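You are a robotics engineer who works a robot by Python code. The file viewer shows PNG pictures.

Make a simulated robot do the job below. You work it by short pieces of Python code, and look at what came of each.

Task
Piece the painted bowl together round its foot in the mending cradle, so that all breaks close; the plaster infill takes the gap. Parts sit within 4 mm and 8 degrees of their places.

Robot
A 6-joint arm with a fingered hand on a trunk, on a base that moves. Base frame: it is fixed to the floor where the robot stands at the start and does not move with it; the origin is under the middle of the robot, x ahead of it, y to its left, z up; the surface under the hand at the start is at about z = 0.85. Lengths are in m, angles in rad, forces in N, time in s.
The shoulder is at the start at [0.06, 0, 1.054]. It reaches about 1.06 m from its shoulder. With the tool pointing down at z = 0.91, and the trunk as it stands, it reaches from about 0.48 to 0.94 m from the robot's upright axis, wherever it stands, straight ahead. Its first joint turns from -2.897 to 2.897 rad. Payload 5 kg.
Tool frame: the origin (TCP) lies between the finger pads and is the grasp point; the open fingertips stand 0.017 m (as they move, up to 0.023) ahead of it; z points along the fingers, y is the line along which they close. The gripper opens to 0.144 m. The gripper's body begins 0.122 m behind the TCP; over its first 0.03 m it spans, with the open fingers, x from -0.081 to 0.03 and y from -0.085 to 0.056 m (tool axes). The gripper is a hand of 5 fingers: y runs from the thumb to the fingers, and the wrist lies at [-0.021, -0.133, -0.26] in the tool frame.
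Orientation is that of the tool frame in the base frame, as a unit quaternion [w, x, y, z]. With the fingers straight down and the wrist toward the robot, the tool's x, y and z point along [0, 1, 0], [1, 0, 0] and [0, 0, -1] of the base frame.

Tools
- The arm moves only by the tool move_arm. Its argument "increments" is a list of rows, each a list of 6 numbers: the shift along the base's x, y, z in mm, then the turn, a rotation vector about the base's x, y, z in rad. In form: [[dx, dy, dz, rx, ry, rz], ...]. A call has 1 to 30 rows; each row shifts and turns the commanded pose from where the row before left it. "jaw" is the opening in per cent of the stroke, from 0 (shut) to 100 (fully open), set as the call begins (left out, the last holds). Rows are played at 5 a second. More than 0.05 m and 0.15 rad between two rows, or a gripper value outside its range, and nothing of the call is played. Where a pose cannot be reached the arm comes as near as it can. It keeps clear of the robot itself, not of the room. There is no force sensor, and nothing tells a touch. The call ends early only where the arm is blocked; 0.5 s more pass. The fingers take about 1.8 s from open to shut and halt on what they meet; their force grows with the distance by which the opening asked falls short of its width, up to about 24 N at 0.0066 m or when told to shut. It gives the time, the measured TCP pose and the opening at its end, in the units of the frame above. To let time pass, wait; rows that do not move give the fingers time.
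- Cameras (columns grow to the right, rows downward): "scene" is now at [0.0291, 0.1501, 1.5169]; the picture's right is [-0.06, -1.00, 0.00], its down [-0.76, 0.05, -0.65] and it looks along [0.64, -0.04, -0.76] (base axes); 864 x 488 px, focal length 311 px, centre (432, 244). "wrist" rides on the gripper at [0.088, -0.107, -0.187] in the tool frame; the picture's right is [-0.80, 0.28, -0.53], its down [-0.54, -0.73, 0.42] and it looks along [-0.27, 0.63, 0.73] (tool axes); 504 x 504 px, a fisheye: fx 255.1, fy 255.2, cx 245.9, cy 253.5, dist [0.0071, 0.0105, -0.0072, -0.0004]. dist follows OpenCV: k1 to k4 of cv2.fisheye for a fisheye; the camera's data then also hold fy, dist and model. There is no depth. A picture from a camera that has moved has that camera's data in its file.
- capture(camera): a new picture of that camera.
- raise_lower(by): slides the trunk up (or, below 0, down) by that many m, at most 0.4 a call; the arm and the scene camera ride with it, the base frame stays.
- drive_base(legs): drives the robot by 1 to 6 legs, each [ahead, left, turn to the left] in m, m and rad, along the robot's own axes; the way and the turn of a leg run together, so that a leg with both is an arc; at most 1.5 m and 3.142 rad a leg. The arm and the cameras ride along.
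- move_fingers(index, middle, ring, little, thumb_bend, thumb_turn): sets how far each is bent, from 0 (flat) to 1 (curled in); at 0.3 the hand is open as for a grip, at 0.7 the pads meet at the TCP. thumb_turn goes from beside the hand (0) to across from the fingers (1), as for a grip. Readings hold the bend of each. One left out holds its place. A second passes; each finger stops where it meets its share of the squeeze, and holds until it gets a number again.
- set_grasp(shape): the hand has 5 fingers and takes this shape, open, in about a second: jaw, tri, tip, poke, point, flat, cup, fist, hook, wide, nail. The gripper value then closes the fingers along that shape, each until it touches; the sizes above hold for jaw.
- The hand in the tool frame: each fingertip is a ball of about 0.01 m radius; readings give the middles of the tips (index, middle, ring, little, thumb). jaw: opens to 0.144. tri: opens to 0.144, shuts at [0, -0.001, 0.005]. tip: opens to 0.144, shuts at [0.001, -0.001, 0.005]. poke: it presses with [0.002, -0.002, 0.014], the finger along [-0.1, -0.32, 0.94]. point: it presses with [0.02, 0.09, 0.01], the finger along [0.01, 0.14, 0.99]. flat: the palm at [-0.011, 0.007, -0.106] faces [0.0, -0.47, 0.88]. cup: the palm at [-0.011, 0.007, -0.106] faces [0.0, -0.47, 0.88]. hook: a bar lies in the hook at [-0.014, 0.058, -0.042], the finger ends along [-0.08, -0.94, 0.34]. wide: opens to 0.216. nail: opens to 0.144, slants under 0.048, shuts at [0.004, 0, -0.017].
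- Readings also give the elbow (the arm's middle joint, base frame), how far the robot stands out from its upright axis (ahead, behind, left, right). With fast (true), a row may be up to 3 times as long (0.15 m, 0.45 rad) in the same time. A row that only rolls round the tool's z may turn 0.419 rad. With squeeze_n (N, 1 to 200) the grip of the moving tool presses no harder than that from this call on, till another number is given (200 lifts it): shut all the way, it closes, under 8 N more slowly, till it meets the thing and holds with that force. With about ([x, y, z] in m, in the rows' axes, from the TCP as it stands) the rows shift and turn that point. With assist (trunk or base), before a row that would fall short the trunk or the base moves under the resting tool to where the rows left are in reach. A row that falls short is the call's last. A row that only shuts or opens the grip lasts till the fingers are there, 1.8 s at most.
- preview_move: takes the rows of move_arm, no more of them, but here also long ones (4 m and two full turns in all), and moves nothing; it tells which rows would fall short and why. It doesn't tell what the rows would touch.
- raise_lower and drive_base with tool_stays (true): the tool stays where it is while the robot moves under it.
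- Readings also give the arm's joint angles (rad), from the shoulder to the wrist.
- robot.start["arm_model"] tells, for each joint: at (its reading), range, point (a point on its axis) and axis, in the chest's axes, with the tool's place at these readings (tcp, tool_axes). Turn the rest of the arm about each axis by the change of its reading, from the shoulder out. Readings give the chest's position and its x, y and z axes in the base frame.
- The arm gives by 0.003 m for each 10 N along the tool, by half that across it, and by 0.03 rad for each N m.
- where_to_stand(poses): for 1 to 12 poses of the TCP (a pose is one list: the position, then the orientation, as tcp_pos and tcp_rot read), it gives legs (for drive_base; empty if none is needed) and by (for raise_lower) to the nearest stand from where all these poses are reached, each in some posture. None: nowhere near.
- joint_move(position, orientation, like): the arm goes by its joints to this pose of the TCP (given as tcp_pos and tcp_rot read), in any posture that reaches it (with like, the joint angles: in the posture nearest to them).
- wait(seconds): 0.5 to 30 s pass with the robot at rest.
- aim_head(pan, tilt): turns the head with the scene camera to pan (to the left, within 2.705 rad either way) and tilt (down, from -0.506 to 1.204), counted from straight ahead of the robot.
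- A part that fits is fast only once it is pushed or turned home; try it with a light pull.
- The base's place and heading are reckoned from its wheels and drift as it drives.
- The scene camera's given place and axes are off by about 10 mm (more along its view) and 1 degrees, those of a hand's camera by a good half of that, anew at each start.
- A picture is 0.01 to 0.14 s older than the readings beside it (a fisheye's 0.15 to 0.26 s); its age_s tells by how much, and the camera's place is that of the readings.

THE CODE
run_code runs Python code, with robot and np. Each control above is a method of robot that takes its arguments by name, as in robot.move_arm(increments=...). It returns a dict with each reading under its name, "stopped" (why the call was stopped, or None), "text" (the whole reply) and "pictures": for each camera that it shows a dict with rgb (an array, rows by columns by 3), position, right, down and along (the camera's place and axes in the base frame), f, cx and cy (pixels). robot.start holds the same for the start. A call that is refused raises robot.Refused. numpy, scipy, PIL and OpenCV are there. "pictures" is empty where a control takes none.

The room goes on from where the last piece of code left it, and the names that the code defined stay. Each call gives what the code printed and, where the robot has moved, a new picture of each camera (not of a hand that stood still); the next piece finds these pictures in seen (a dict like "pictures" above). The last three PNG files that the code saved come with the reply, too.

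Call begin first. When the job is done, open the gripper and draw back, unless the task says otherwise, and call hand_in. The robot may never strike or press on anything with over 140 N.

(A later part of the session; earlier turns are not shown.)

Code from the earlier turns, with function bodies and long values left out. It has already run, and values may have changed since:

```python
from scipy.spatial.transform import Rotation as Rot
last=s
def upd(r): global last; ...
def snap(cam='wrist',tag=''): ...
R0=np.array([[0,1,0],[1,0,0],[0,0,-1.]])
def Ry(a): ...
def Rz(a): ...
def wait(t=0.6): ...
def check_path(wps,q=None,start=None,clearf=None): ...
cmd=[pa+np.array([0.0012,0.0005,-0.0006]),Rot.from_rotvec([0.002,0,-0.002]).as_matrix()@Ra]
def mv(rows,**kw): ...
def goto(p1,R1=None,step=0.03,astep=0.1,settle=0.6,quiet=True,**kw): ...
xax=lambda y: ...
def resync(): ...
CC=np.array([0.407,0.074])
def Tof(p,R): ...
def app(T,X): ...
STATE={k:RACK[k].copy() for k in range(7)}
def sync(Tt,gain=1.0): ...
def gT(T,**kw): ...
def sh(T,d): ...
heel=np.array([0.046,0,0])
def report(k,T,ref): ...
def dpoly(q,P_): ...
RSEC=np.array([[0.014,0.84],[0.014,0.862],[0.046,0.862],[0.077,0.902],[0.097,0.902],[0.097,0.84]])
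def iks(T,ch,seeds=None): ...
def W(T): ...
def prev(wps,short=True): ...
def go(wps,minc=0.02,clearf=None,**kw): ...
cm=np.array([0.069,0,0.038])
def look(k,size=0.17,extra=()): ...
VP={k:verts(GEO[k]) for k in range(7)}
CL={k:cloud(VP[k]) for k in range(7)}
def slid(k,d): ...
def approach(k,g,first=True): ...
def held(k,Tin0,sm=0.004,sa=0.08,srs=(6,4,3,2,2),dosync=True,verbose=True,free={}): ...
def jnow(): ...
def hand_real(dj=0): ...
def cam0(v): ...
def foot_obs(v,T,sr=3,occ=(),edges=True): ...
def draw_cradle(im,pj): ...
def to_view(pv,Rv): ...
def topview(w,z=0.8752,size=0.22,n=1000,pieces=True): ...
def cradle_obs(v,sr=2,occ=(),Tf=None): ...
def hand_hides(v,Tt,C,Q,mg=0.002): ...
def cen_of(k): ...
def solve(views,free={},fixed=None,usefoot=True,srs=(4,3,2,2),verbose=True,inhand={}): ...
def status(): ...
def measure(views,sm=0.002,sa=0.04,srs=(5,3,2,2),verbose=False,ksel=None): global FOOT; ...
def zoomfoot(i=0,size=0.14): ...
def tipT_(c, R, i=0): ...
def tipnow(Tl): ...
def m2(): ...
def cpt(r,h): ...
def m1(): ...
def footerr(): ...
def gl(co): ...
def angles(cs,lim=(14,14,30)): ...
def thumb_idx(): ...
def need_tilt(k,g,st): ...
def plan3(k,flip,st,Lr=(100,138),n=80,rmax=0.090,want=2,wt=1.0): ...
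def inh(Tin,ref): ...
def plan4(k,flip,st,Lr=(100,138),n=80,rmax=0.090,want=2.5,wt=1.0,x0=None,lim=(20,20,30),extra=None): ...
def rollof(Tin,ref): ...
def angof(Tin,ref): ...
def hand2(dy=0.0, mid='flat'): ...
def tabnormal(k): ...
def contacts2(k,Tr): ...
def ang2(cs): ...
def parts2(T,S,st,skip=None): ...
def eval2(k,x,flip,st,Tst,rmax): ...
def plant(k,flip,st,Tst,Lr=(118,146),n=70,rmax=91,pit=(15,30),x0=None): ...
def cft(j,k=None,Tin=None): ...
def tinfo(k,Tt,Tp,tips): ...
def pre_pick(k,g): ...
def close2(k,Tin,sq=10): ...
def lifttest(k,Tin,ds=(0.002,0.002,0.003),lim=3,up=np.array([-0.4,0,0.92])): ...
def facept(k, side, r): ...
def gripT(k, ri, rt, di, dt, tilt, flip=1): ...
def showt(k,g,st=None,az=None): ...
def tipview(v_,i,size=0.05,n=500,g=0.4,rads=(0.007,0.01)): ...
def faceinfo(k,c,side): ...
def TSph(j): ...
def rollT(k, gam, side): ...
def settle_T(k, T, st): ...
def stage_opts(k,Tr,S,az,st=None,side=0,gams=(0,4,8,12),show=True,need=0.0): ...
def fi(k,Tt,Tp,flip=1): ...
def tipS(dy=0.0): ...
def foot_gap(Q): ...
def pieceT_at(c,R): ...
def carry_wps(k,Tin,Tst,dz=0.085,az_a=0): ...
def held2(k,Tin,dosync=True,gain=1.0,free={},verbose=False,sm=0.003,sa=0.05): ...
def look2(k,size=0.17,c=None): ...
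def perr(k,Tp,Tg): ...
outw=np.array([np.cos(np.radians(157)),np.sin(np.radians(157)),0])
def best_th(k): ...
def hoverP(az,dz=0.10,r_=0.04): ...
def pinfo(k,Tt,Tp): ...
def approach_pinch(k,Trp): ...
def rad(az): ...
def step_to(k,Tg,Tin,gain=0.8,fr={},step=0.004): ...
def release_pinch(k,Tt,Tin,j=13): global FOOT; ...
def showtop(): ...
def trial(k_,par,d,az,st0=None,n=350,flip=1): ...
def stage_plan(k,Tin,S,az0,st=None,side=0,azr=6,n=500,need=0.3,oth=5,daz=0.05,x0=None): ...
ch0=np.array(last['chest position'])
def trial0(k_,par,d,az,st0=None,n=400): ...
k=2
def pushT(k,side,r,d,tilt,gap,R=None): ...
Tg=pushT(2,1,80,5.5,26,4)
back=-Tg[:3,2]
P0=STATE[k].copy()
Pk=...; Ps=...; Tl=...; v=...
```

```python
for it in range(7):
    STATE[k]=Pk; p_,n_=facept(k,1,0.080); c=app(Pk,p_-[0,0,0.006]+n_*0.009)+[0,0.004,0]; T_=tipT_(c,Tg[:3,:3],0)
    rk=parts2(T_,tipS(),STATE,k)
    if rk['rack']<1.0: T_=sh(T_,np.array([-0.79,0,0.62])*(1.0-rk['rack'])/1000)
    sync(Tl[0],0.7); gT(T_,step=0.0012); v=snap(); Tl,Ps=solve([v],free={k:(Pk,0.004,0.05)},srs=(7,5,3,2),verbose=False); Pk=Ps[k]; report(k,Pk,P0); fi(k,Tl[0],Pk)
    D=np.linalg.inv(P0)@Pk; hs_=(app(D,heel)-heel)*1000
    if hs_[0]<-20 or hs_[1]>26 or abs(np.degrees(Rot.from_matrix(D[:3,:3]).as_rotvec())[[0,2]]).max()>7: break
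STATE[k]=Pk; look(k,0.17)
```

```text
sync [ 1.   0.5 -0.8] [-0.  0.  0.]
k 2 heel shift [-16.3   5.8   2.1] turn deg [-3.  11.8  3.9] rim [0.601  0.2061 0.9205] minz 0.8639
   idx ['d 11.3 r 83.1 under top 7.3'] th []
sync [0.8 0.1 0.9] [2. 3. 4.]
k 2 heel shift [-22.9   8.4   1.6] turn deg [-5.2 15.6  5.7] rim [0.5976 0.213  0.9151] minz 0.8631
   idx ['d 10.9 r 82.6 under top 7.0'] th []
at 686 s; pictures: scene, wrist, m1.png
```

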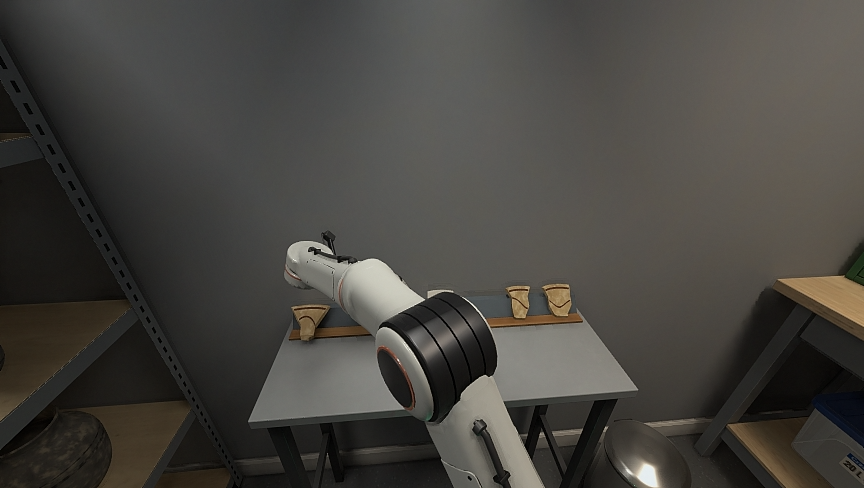

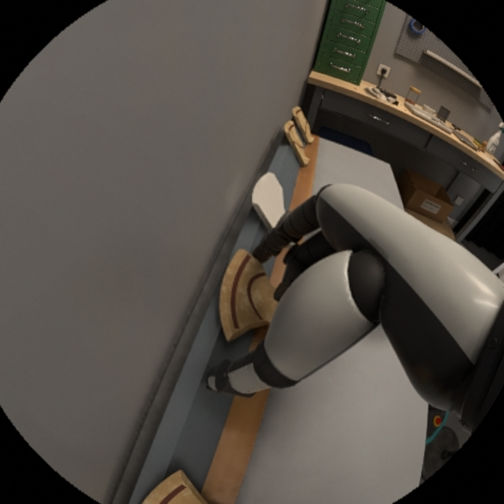

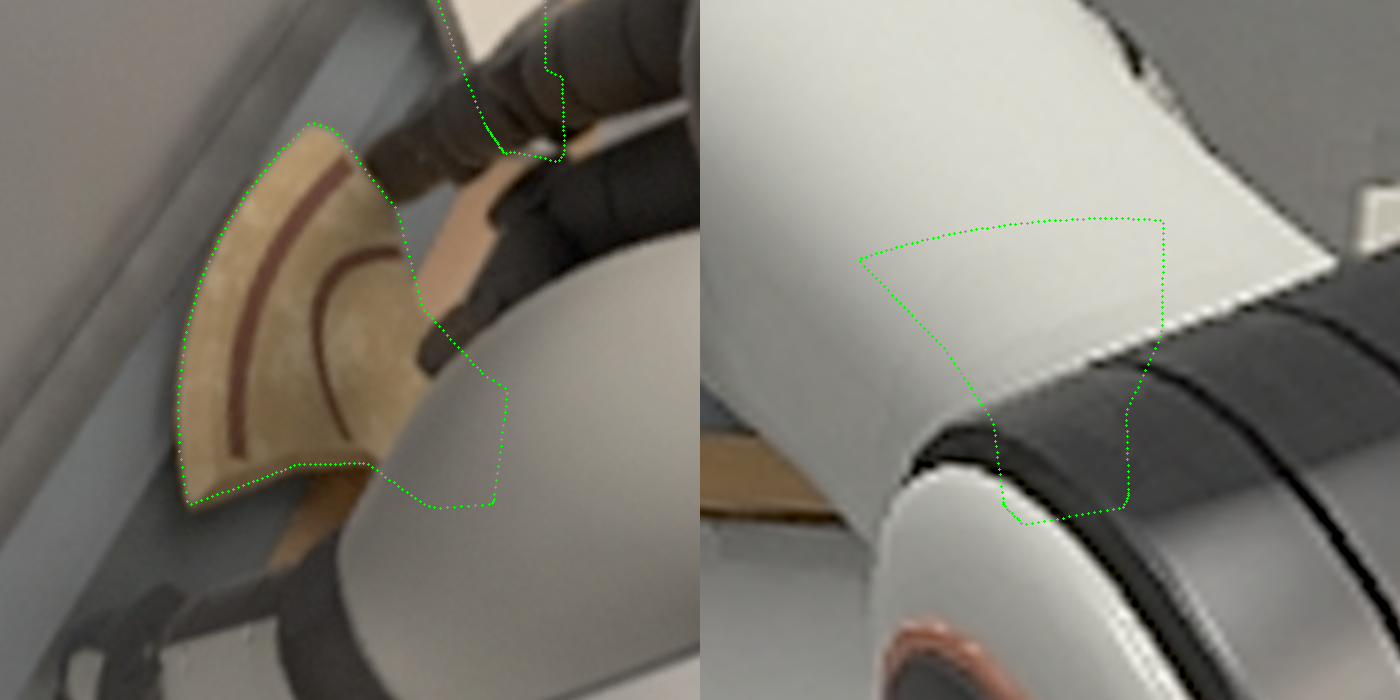

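```python
goto(cmd[0]+[0,-0.004,0],step=0.002,settle=0); goto(cmd[0]-cmd[1][:,2]*0.04,step=0.01,settle=0)
go([(cmd[0]+[-0.03,0.01,0.0],Ry(-15)@cmd[1])],minc=0.008,clearf=cft(80))
v=snap(); Tl,Ps=solve([v],free={k:(STATE[k],0.003,0.05)},srs=(6,4,3,2,2)); report(k,Ps[k],P0); STATE[k]=Ps[k]; sync(Tl[0]); print('heel u',(app(STATE[k],heel)[0]-xax(0.2))*1000)
for tilt in (20,23,26,30):
    g=gripT(2,58,58,7,3,tilt); print(tilt,parts2(STATE[2]@g['Tr'],TSph(g['jo']),STATE,2))
look(k,0.2)
```

```text
obs [(0, 0, 67, 0.2), (0, 1, 12, 1.5), (0, 3, 60, 0.3), (0, 2, 152, 0.4)]
cam corr [[-0.7, 0.4, -0.2, 0.2, 0.9, 2.8]]
piece 2 shift mm [-0.9 -0.   0. ] turn deg [-0.2  0.2  0.3] sd [0.3 0.4 0.7 0.4 0.4 0.2]
k 2 heel shift [-23.9   8.1   1.7] turn deg [-5.5 15.7  5.9] rim [0.5967 0.2133 0.915 ] minz 0.8631
sync [-1.1  0.7 -0.6] [-0.  4.  1.]
heel u 22.11205322873655
20 {'wall': 3.2, 'table': 19.1, 'rack': 7.1, 'cradle': 30.5, 4: 7.2}
23 {'wall': 13.4, 'table': 19.0, 'rack': 7.0, 'cradle': 26.7, 4: 5.7}
26 {'wall': 23.8, 'table': 19.0, 'rack': 7.0, 'cradle': 22.8, 4: 2.1}
30 {'table': 19.0, 'rack': 7.0, 'cradle': 17.8, 4: -3.4}
at 690 s; pictures: scene, wrist, m1.png
```

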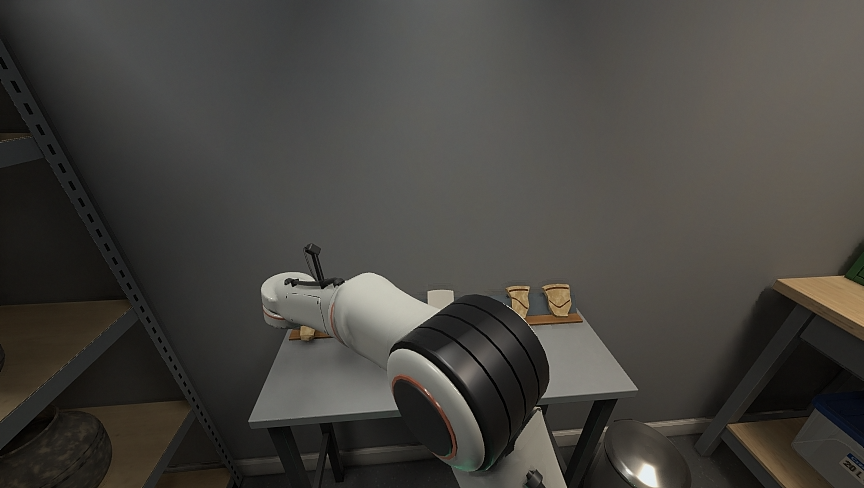

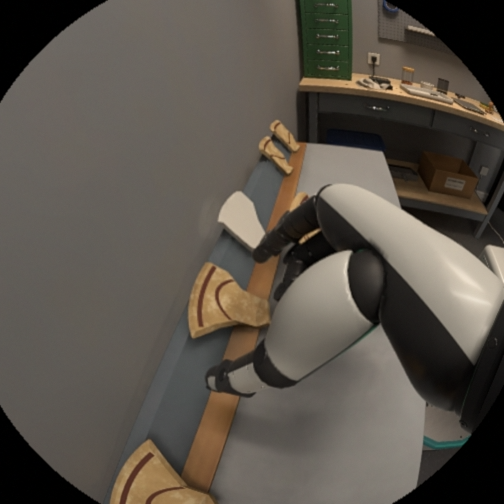

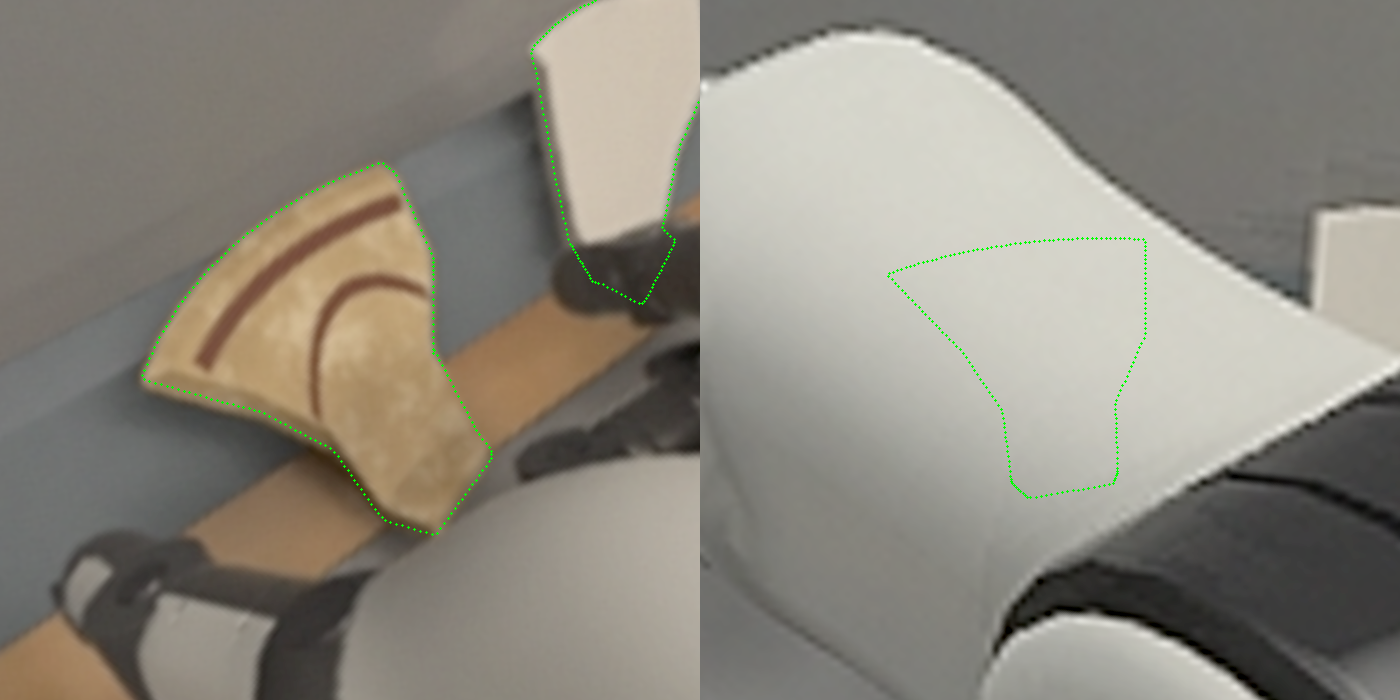

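```python
g=gripT(2,57,57.5,7.5,4,21.5); print(g['jc'],parts2(STATE[2]@g['Tr'],TSph(g['jo']),STATE,2))
mv([[0]*6]*2,jaw=float(g['jo']),squeeze_n=200); wait(1.2)
Tg=STATE[k]@g['Tr']; back=-Tg[:3,2]
# come in from the robot's side so that the camera stays off the wall
wps=[W(sh(Tg,back*0.06+[-0.015,0,0])),W(sh(Tg,back*0.03+[-0.004,0,0]))]; print(check_path(wps+[W(Tg)],start=cmd,clearf=cft(g['jo'])))
for d in (0.03,0.02,0.01,0): print(d,parts2(sh(Tg,back*d),TSph(g['jo']),STATE))
go(wps,minc=0.004,clearf=cft(g['jo']),step=0.015,astep=0.06)
v=snap(); Tl,Ps=solve([v],free={k:(STATE[k],0.001,0.015)},verbose=True); sync(Tl[0]); print(parts2(Tl[0],tipS(),STATE)); look(k,0.17)
```

```text
25.78524250866478 {'wall': 8.5, 'table': 17.6, 'rack': 5.6, 'cradle': 27.1, 4: 5.9}
{'clear': 0.0042, 'ikerr': 0.0, 'jump': 0.18, 'm5': 1.6, 'q': array([-0.5453,  0.7091,  0.    ,  1.1447, -1.2777,  1.9225,  1.5548])}
0.03 {'wall': 11.6, 'rack': 30.9, 2: 14.7, 4: 19.8}
0.02 {'wall': 10.5, 'rack': 24.0, 2: 8.9, 4: 12.0}
0.01 {'wall': 9.5, 'table': 27.5, 'rack': 15.5, 'cradle': 34.7, 2: 5.5, 4: 6.6}
0 {'wall': 8.5, 'table': 17.6, 'rack': 5.6, 'cradle': 27.1, 2: 4.2, 4: 5.9}
obs [(0, 3, 64, 0.5), (0, 2, 156, 0.6)]
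cam corr [[-1.2, 0.4, -0.9, 1.0, -0.3, -0.3]]
piece 2 shift mm [ 1.  -0.1 -0.1] turn deg [ 0.4 -0.2 -0.2] sd [0.3 0.5 0.5 0.3 0.2 0.1]
sync [ 0.4 -1.8  0.3] [-4.  2.  3.]
{'wall': 15.2, 'rack': 33.6, 2: 17.2, 4: 18.6}
at 697 s; pictures: scene, wrist, m1.png
```

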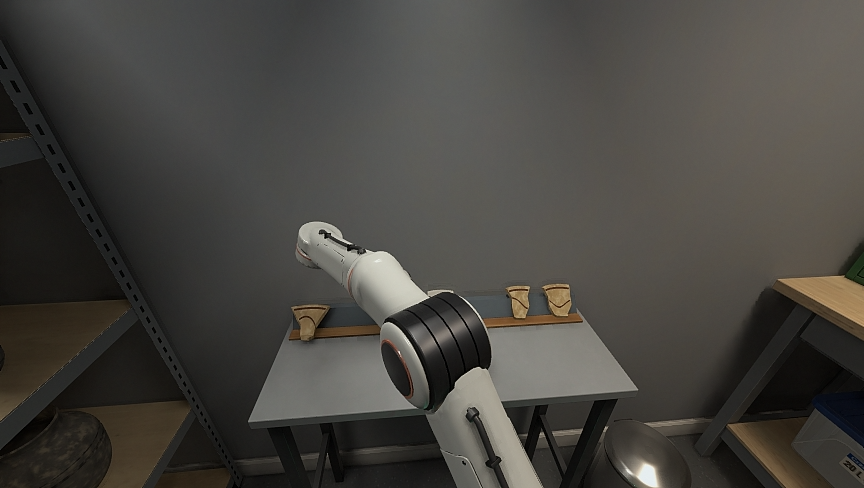

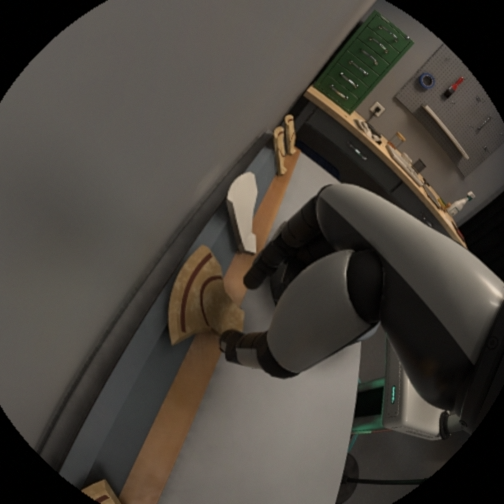

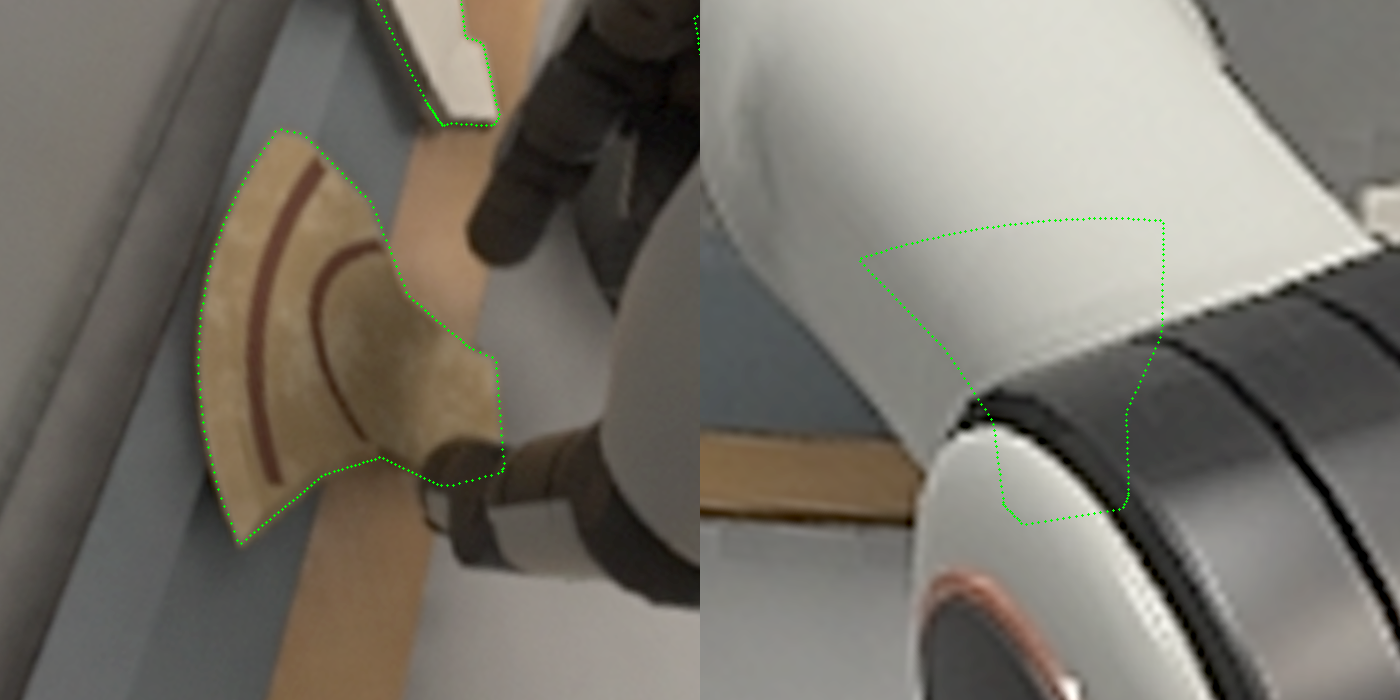

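```python
Tg=approach(k,g)
v=snap(); Tl,Ps=solve([v],free={k:(STATE[k],0.001,0.01)},verbose=False); fi(k,Tl[0],Ps[k]); Tin=np.linalg.inv(Tl[0])@Ps[k]; Tinp=Tin.copy(); print(parts2(Tl[0],tipS(),STATE,k))
def close3(k,Tin,sq=8):
    Tinp=Tin.copy()
    mv([[0]*6],jaw=0,squeeze_n=4); wait(1.2); Tt,Tin=held(k,Tin,dosync=False,verbose=False); inh(Tin,Tinp); fi(k,Tt,Tt@Tin)
    mv([[0]*6]*2,squeeze_n=sq); wait(1.2); Tt,Tin=held(k,Tin,dosync=False,verbose=False); inh(Tin,Tinp); fi(k,Tt,Tt@Tin); return Tt,Tin
Tt,Tin=close3(k,Tin)
if angof(Tin,Tinp)<4: Tt,Tin=lifttest(k,Tin,ds=(0.001,0.0015,0.002,0.002),lim=4,up=np.array([-0.3,0,0.95])); fi(k,Tt,Tt@Tin)
look(k,0.15)
```

```text
sync [-0.6  0.1  0.2] [ 3. -6. -4.]
sync [0.4 1.2 1. ] [-0.  1.  2.]
sync [ 0.1  0.1 -1.3] [1. 1. 2.]
off (tool axes) [-0.4  0.4 -0.6]
sync [-0.4 -0.4  0.5] [2. 1. 1.]
   idx ['d 13.2 r 56.4 under top 7.3', 'd 13.2 r 66.2 under top 19.8'] th ['d 12.4 r 57.3 under top 3.2', 'd 12.0 r 66.2 under top 14.6']
{'wall': 7.8, 'table': 18.4, 'rack': 6.4, 'cradle': 27.2, 4: 5.7}
  in-hand change: centre [-0.1  1.   0.3] deg [ 0.5  0.1 -0. ] [[-0.0003, 0.0279, 0.0066], [-0.0123, -0.005, -0.0787], [0.0006, -0.03, 0.004]]
   idx ['d 10.2 r 56.3 under top 6.9', 'd 11.2 r 64.2 under top 17.1'] th ['d 6.5 r 57.1 under top 4.0', 'd 7.9 r 62.5 under top 10.9']
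  in-hand change: centre [-0.1  0.8  0. ] deg [ 0.9 -0.1 -0.1] [[0.0003, 0.0268, 0.0057], [-0.012, -0.0034, -0.0832], [0.0006, -0.03, 0.004]]
   idx ['d 9.1 r 56.5 under top 5.5', 'd 10.2 r 63.7 under top 14.7'] th ['d 6.6 r 57.0 under top 3.6', 'd 8.0 r 62.5 under top 10.7']
  in-hand change: centre [ 0.2 -0.3 -0.5] deg [ 0.2  0.8 -0.2] [[0.0003, 0.0268, 0.0057], [-0.012, -0.0034, -0.0832], [0.0006, -0.03, 0.004]]
  minz 0.8637 0.0333
  in-hand change: centre [ 0.8 -0.3 -1.1] deg [ 0.1  2.3 -0.2] [[0.0003, 0.0268, 0.0057], [-0.012, -0.0034, -0.0832], [0.0006, -0.03, 0.004]]
  minz 0.8657 0.0333
  in-hand change: centre [ 1.6  0.5 -1.9] deg [-1.   4.6  0.6] [[0.0003, 0.0268, 0.0057], [-0.012, -0.0034, -0.0832], [0.0006, -0.03, 0.004]]
  minz 0.8667 0.0348
SLIP
   idx dist 9.1 at r 56.3 az -22.7 n(tool) [ 0.03 -1.    0.04] h -6.0
   th dist 6.5 at r 57.2 az 19.8 n(tool) [0.15 0.99 0.01] h -3.4
   idx ['d 9.1 r 56.3 under top 5.4', 'd 10.4 r 63.5 under top 14.7'] th ['d 6.5 r 57.1 under top 2.8', 'd 7.9 r 62.5 under top 9.7']
at 710 s; pictures: scene, wrist, m1.png
```

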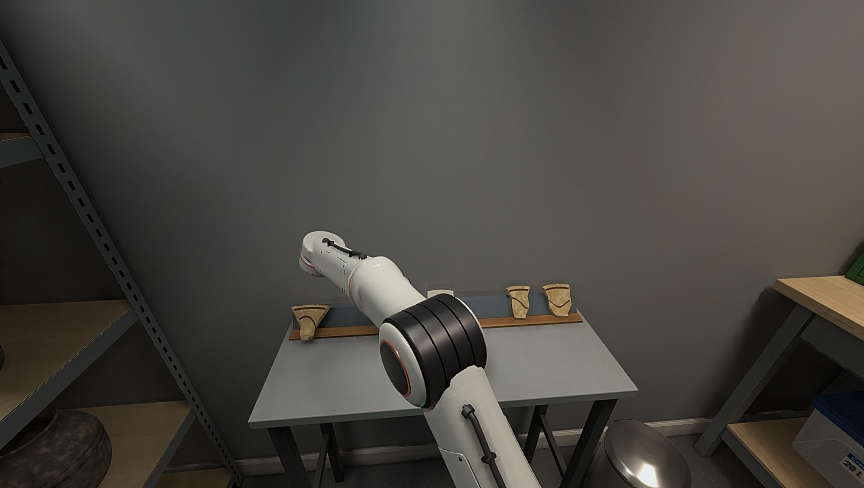

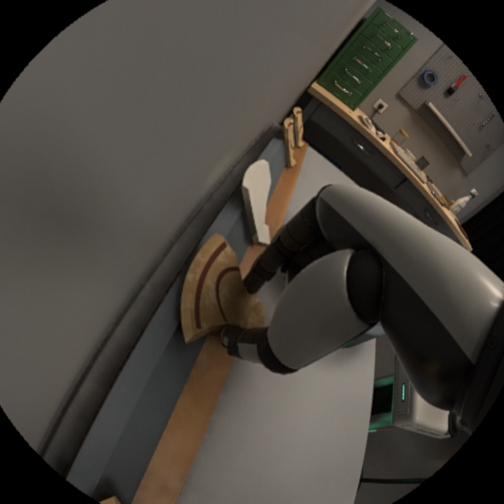

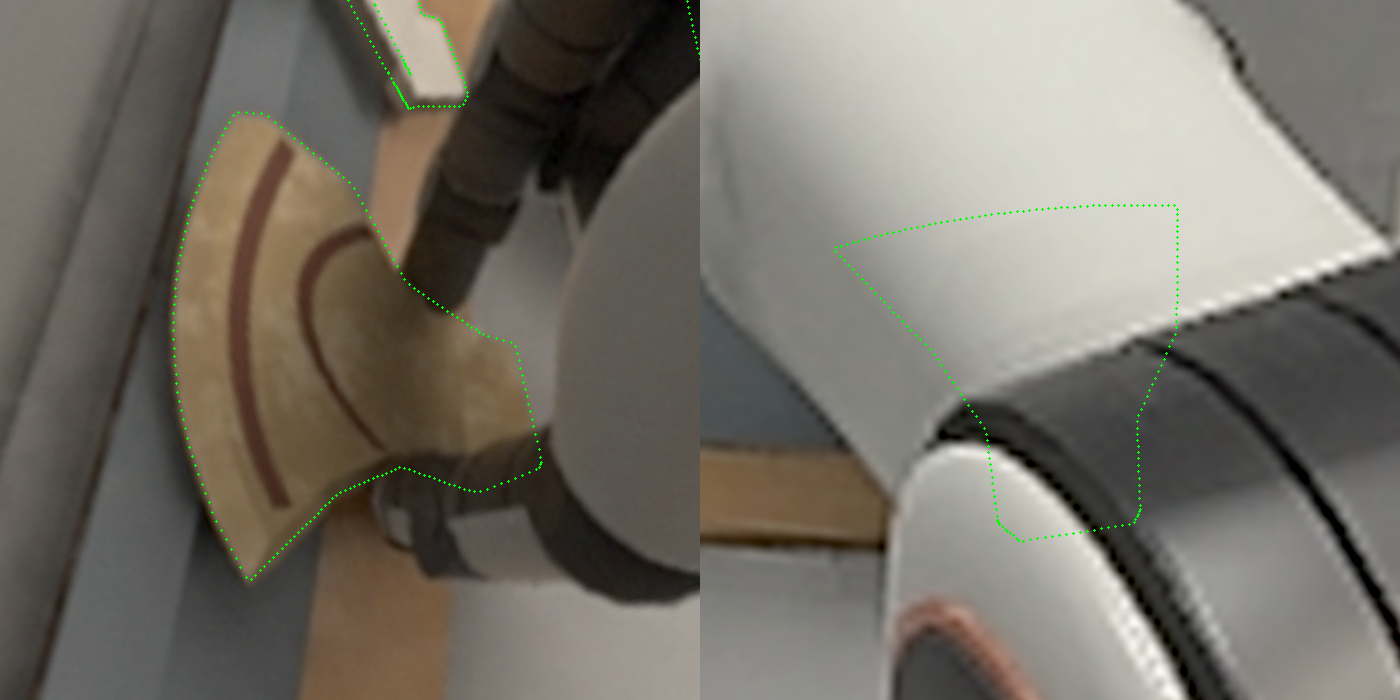

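```python
upk=np.array([-0.3,0,0.95]); goto(cmd[0]-upk*0.0045,step=0.002); Tt,Tin=held(k,Tin,dosync=False,verbose=False); inh(Tin,Tinp); fi(k,Tt,Tt@Tin)
mv([[0]*6]*2,squeeze_n=16); wait(1.2); Tt,Tin=held(k,Tin,dosync=False,verbose=False); inh(Tin,Tinp); fi(k,Tt,Tt@Tin); print(last['gripper_width'])
Tt,Tin=lifttest(k,Tin,ds=(0.0015,0.0015,0.002,0.002),lim=3,up=upk); fi(k,Tt,Tt@Tin)
```

```text
in-hand change: centre [ 0.3  1.1 -0.9] deg [-0.5  1.1  0.3] [[0.0003, 0.0268, 0.0057], [-0.012, -0.0034, -0.0832], [0.0006, -0.03, 0.004]]
   idx ['d 8.8 r 56.3 under top 5.5', 'd 10.1 r 63.4 under top 14.5'] th ['d 6.8 r 57.2 under top 2.6', 'd 8.0 r 62.8 under top 9.8']
  in-hand change: centre [ 0.5  1.  -0.7] deg [-0.4  1.2  0.2] [[0.0013, 0.0275, 0.0062], [-0.012, -0.0034, -0.0832], [-0.0002, -0.0294, 0.0036]]
   idx ['d 9.4 r 57.2 under top 6.9', 'd 9.9 r 64.4 under top 16.0'] th ['d 6.4 r 56.1 under top 1.4', 'd 8.5 r 61.8 under top 8.7']
0.0343
  in-hand change: centre [ 0.7 -0.7  0.1] deg [ 0.8  0.9 -0.7] [[0.0013, 0.0275, 0.0062], [-0.012, -0.0034, -0.0832], [0.0007, -0.0288, 0.0035]]
  minz 0.8652 0.035
  in-hand change: centre [ 1.2 -0.6 -0.2] deg [ 0.9  2.2 -0.8] [[0.0013, 0.0275, 0.0062], [-0.012, -0.0034, -0.0832], [0.0007, -0.0288, 0.0035]]
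  minz 0.8667 0.035
  in-hand change: centre [ 1.2 -0.8 -0.5] deg [ 0.8  2.2 -0.8] [[0.0013, 0.0275, 0.0062], [-0.012, -0.0034, -0.0832], [0.0007, -0.0288, 0.0035]]
  minz 0.8686 0.035
  in-hand change: centre [ 1.2 -0.5 -0.1] deg [ 1.1  2.1 -0.7] [[0.0013, 0.0275, 0.0062], [-0.012, -0.0034, -0.0832], [0.0007, -0.0288, 0.0035]]
  minz 0.8707 0.035
   idx dist 9.5 at r 57.2 az -22.5 n(tool) [ 0.04 -1.    0.04] h -7.0
   th dist 5.7 at r 56.1 az 20.1 n(tool) [0.14 0.99 0.02] h -2.6
   idx ['d 9.5 r 57.2 under top 6.9', 'd 9.9 r 64.4 under top 16.1'] th ['d 5.7 r 56.0 under top 1.9', 'd 8.1 r 61.3 under top 8.7']
at 718 s; pictures: scene, wrist
```

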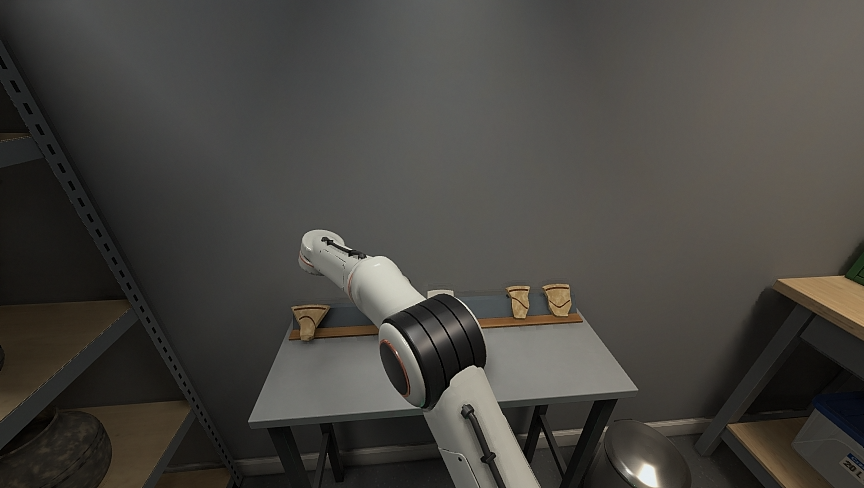

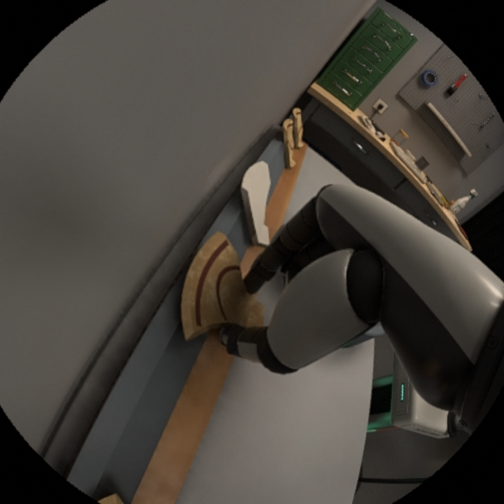

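```python
def hingeT(Tin,deg):
    # piece turned in the hand about the line between the fingertips; negative: more upright
    t_=np.array(last['fingertips']); a_,b_=t_[0],t_[4]; ax=(b_-a_)/np.linalg.norm(b_-a_); R=Rot.from_rotvec(ax*np.radians(deg)).as_matrix(); return Tof(a_-R@a_,R)@Tin
def tiltof(Tin): z=Tin[:3,:3].T@[0,0,1]; return np.degrees(np.arctan2(z[0],-z[2]))
for dg in (0,-9):
    T_=hingeT(Tin,dg); print('tilt',tiltof(T_).round(1)); stage_plan(k,T_,tipS(0.0015),154,n=600,oth=3,need=0.0)
print(parts2(Tt,tipS(),STATE,k))
```

```text
tilt 24.5
   x [158.    9.9   5.5   2.6   1.1   6.9] cost 20.7 com up 14.8 tab z 7.0 {'cradle': -0.0, 1: 3.8, 4: 11.7} foot 0.6 rest -0.5 az 158.1
tilt 15.5
   x [156.   17.3   6.3   4.3   2.6   2.9] cost 17.6 com up 14.4 tab z 2.9 {'cradle': 0.0, 1: 3.9, 4: 12.5} foot 0.6 rest -0.4 az 156.6
{'wall': 8.3, 'table': 26.0, 'rack': 13.9, 'cradle': 33.2, 4: 6.7}
at 718 s; pictures: none, as the robot has not moved
```

```python
def rack_gap(Tp,k): Q=app(Tp,CL[k][::5]); return dpoly(np.c_[Q[:,0]-xax(Q[:,1]),Q[:,2]],RSEC).min()*1000
Tt,Tin=held(k,Tin,verbose=False); t_=np.array(last['fingertips']); hm=(t_[0]+t_[4])/2; hw=app(Tt,hm)
def handat(dx,dz,pit): R=Ry(-pit)@Tt[:3,:3]; return Tof(hw+[dx/1000,0.004,dz/1000]-R@hm,R)
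Tbase=Tt.copy()
for dx,dz,pit in ((0,0,5),(8,-2,5),(11,-2,5),(13,-2,5),(11,-4,4.5)):
    T_=handat(dx,dz,pit); dg=0
    while rack_gap(T_@hingeT(Tin,dg),k)<0 and dg>-25: dg-=0.5
    print(dx,dz,pit,'pivot',dg,'minz %.4f'%app(T_@hingeT(Tin,dg),VP[k])[:,2].min(),parts2(T_,tipS(),STATE,k))
```

```text
sync [2.3 1.2 0.3] [ 0.  1. -2.]
0 0 5 pivot 0 minz 0.8692 {'wall': 25.3, 'table': 25.8, 'rack': 13.8, 'cradle': 29.2, 4: 6.8}
8 -2 5 pivot 0 minz 0.8672 {'wall': 17.3, 'table': 23.8, 'rack': 6.4, 'cradle': 31.1, 4: 10.5}
11 -2 5 pivot -1.5 minz 0.8669 {'wall': 14.3, 'table': 23.8, 'rack': 4.0, 'cradle': 32.4, 4: 12.0}
13 -2 5 pivot -3.5 minz 0.8664 {'wall': 12.3, 'table': 23.8, 'rack': 2.5, 'cradle': 33.4, 4: 13.0}
11 -4 4.5 pivot -4.0 minz 0.8644 {'wall': 12.6, 'table': 21.9, 'rack': 2.8, 'cradle': 31.8, 4: 11.6}
at 718 s; pictures: none, as the robot has not moved
```

```python
Tin0=Tin.copy(); Tst=stage_plan(k,Tin,tipS(0.0015),156,n=500,oth=4,need=0.0)
T1=sh(Tt,[-0.003,0.004,0.03]); T2=handat(-20,75,22)
wps=[W(T1),W(T2)]; print(check_path(wps,start=cmd,clearf=cft(26,k,Tin)))
go(wps,minc=0.004,clearf=cft(26,k,Tin),step=0.008,astep=0.04); Tt,Tin=held(k,Tin,verbose=False); inh(Tin,Tin0); fi(k,Tt,Tt@Tin)
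assert angof(Tin,Tin0)<4
def carry2(k,Tin,Tst,extra=8,dz=0.085,first=None):
    iT=np.linalg.inv(Tin); c1_=app(Tst,cm); azs=np.degrees(np.arctan2(c1_[1]-CC[1],c1_[0]-CC[0])); azs+=360*(azs<-150)
    Rl=Rz(-azs)@Tst[:3,:3]; Ru=Ry(-extra)@Rl; zt=0.908+dz; Ts_=[]
    n=max(2,int(abs(azs)/40)+1)
    for t in np.linspace(0,1,n+1):
        a_=azs*t; Ts_.append(pieceT_at([CC[0]+0.045*np.cos(np.radians(a_)),CC[1]+0.045*np.sin(np.radians(a_)),zt+0.015*(1-t)],Rz(a_)@Ru))
    Ts_.append(sh(Tst,[0,0,0.035])); return [W(T_@iT) for T_ in Ts_]
wps=carry2(k,Tin,Tst); print(check_path(wps,start=cmd,clearf=cft(26,k,Tin))); print(prev(wps+[W(Tst@np.linalg.inv(Tin))]))
go(wps,minc=0.01,clearf=cft(26,k,Tin),step=0.015,astep=0.07); Tt,Tin=held2(k,Tin,verbose=True,sa=0.1); inh(Tin,Tin0); fi(k,Tt,Tt@Tin); look2(k)
```

```text
x [155.3   9.9   4.6   3.    2.1   6.5] cost 20.9 com up 15.2 tab z 7.6 {'cradle': 0.0, 1: 4.5, 4: 13.1} foot 0.6 rest -0.4 az 156.3
{'clear': 0.0097, 'ikerr': 0.0, 'jump': 0.21, 'm5': 1.7, 'q': array([-0.6522,  0.4073,  0.    ,  1.5049, -1.3768,  1.7032,  2.0363])}
sync [ 0.1  0.1 -0.1] [-7.  0. -8.]
  in-hand change: centre [-0.3  0.5  0.4] deg [-0.2 -0.2  0.2] [[0.0013, 0.0275, 0.0062], [-0.012, -0.0034, -0.0832], [0.0007, -0.0288, 0.0035]]
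   idx ['d 9.4 r 57.4 under top 7.5', 'd 9.8 r 64.6 under top 16.6'] th ['d 5.7 r 56.3 under top 2.0', 'd 7.9 r 61.5 under top 8.7']
{'clear': 0.0088, 'ikerr': 0.0, 'jump': 0.82, 'm5': 0.22, 'q': array([ 0.1851,  0.3484,  0.    ,  1.6708,  0.2138,  1.811 , -1.791 ])}
every row is in reach
Traceback (most recent call last):
  File "code154", line 14, in <module>
    go(wps,minc=0.01,clearf=cft(26,k,Tin),step=0.015,astep=0.07); Tt,Tin=held2(k,Tin,verbose=True,sa=0.1); inh(Tin,Tin0); fi(k,Tt,Tt@Tin); look2(k)
    ~~^^^^^^^^^^^^^^^^^^^^^^^^^^^^^^^^^^^^^^^^^^^^^^^^^^^^^^^^^^
  File "code48", line 8, in go
    if c['clear']<minc or c['ikerr']>1e-3 or c['jump']>0.6: raise Exception('path bad '+str(c))
                                                            ^^^^^^^^^^^^^^^^^^^^^^^^^^^^^^^^^^^
Exception: path bad {'clear': 0.0088, 'ikerr': 0.0, 'jump': 0.82, 'm5': 0.22, 'q': array([ 0.1851,  0.3484,  0.    ,  1.6708,  0.2138,  1.811 , -1.791 ])}
at 722 s; pictures: scene, wrist
```

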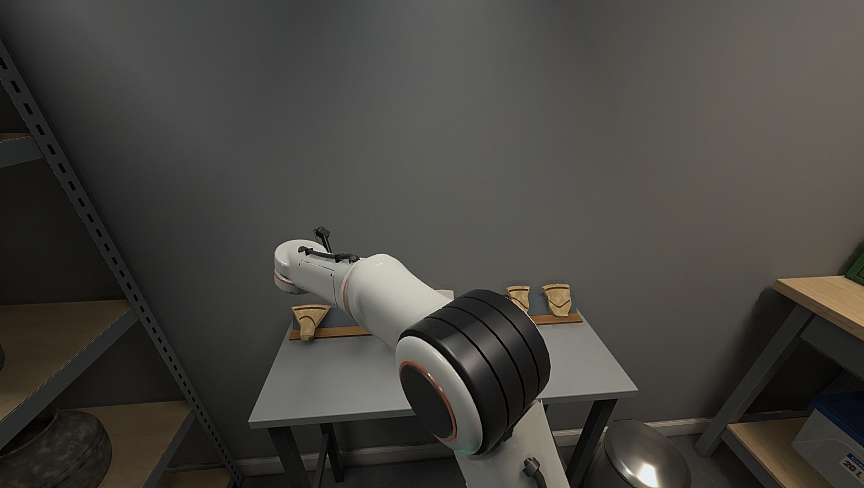

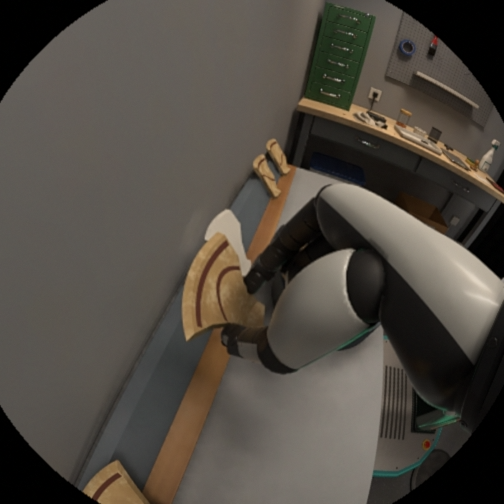

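```python
for ex in (-4,-8,-12):
    wps=carry2(k,Tin,Tst,extra=ex,dz=0.095); c_=check_path(wps,start=cmd,clearf=cft(26,k,Tin)); print(ex,c_)
    if c_['m5']>0.45 and c_['jump']<0.45: break
go(wps,minc=0.01,clearf=cft(26,k,Tin),step=0.015,astep=0.06); Tt,Tin=held2(k,Tin,verbose=True,sa=0.1); inh(Tin,Tin0); fi(k,Tt,Tt@Tin); look2(k)
```

```text
-4 {'clear': 0.0153, 'ikerr': 0.0, 'jump': 0.4, 'm5': 0.48, 'q': array([ 0.1851,  0.3484,  0.    ,  1.6708,  0.2138,  1.811 , -1.791 ])}
obs [(0, 7, 2, 0.5), (0, 2, 148, 0.5), (0, -1, 52, 0.2), (1, 1, 13, 0.2), (1, 4, 21, 0.4), (1, 7, 29, 0.3), (1, 2, 34, 0.5), (1, -1, 118, 0.2)]
cam corr [[-1.1, 1.7, -0.3, 0.5, 0.2, 0.6], [0.0, -0.0, 0.0, 0.1, -0.0, -0.0]]
piece 2 shift mm [-0.   0.2 -0.4] turn deg [ 0.  -0.1 -0. ] sd [0.2 0.3 0.4 0.2 0.2 0.2]
sync [-2.   0.7  1.2] [-0.  5.  5.]
  in-hand change: centre [ 1.5 -1.2 -3. ] deg [ 1.1  5.9 -0.4] [[0.0002, 0.0273, 0.0055], [-0.012, -0.0032, -0.0834], [-0.0002, -0.0283, 0.0044]]
   idx ['d 8.2 r 56.7 under top 4.1', 'd 9.4 r 63.3 under top 12.6'] th ['d 6.4 r 55.7 under top 1.6', 'd 8.8 r 61.5 under top 9.1']
at 738 s; pictures: scene, wrist, m1.png
```

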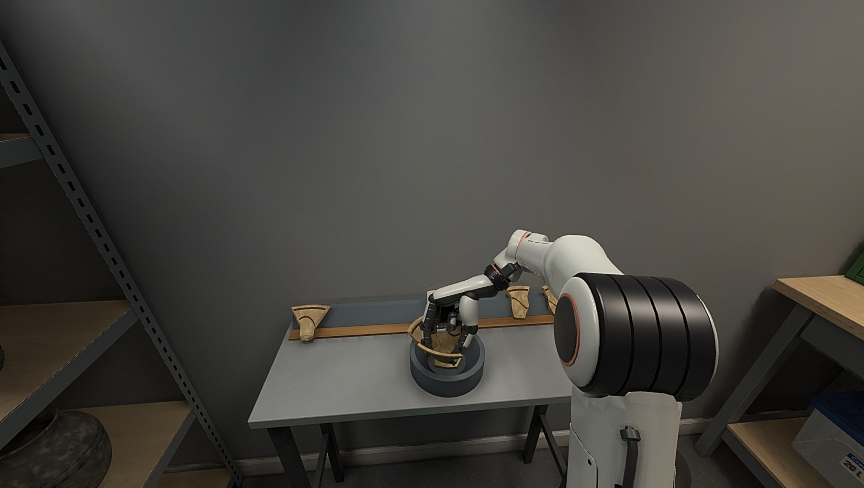

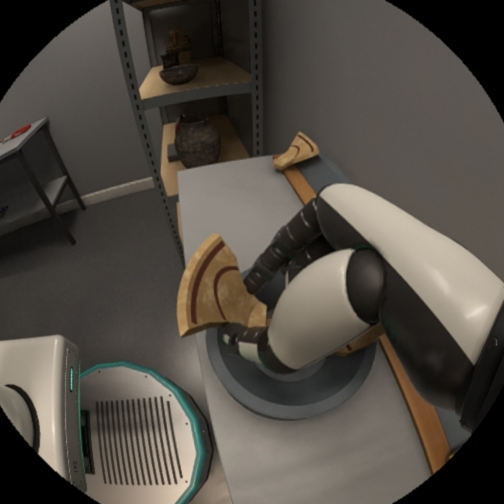

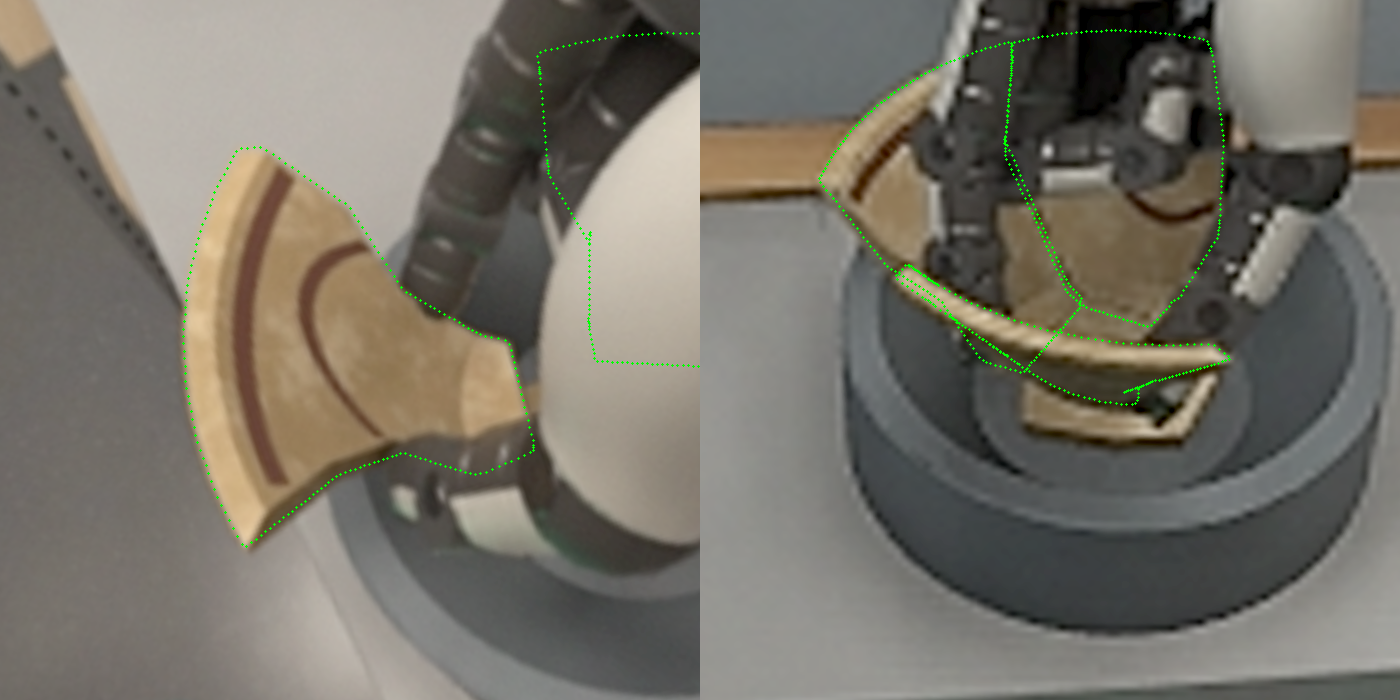

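```python
print(tiltof(Tin)); Tst=stage_plan(k,Tin,tipS(0.001),156,n=700,oth=3,need=0.0,x0=np.array([156,5,5,3,1.5,7.]))
Tst=sh(Tst,outw*0.001); print(parts2(Tst@np.linalg.inv(Tin),tipS(),STATE,k))
Tin1=Tin.copy()
for dz in (0.012,0.004):
    gT(sh(Tst,[0,0,dz])@np.linalg.inv(Tin),step=0.008,astep=0.04); Tt,Tin=held2(k,Tin,gain=0.8); perr(k,Tt@Tin,Tst); print(parts2(Tt,tipS(),STATE,k)); inh(Tin,Tin1)
fi(k,Tt,Tt@Tin); look2(k)
```

```text
30.58708320506902
   x [156.5   5.7   3.2   1.9  -0.2   8.6] cost 19.8 com up 13.6 tab z 8.8 {'cradle': -0.0, 1: 3.0, 4: 10.6} foot 0.7 rest -0.3 az 155.8
{'cradle': -0.4, 1: 3.6, 4: 11.1}
sync [-0.6  1.2  0.9] [-4. -2. -3.]
   piece err: centre [-0.6  1.4 12.8] tab [-0.5  1.2 12.9] deg [-0.3 -0.1 -0.1] {'cradle': 12.0, 'foot': 17.1, 4: 20.0}
{'cradle': 6.6, 1: 15.1, 4: 19.4}
  in-hand change: centre [ 0.  -0.1 -0.1] deg [ 0.1 -0.   0. ] [[0.0002, 0.0273, 0.0055], [-0.012, -0.0032, -0.0834], [-0.0002, -0.0283, 0.0044]]
sync [ 0.2 -0.9 -0.1] [3. 6. 7.]
   piece err: centre [ 0.2 -1.1  4. ] tab [-0.  -0.7  3.6] deg [0.2 0.5 0.5] {'cradle': 7.0, 'foot': 7.8, 4: 20.0}
{'cradle': 2.3, 1: 5.8, 4: 13.3}
  in-hand change: centre [ 0.  -0.1 -0.1] deg [ 0.1 -0.2  0.1] [[0.0002, 0.0273, 0.0055], [-0.012, -0.0032, -0.0834], [-0.0002, -0.0283, 0.0044]]
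   idx ['d 8.1 r 56.5 under top 3.8', 'd 9.5 r 63.1 under top 12.2'] th ['d 6.4 r 55.7 under top 1.5', 'd 8.8 r 61.6 under top 9.0']
at 741 s; pictures: scene, wrist, m1.png
```

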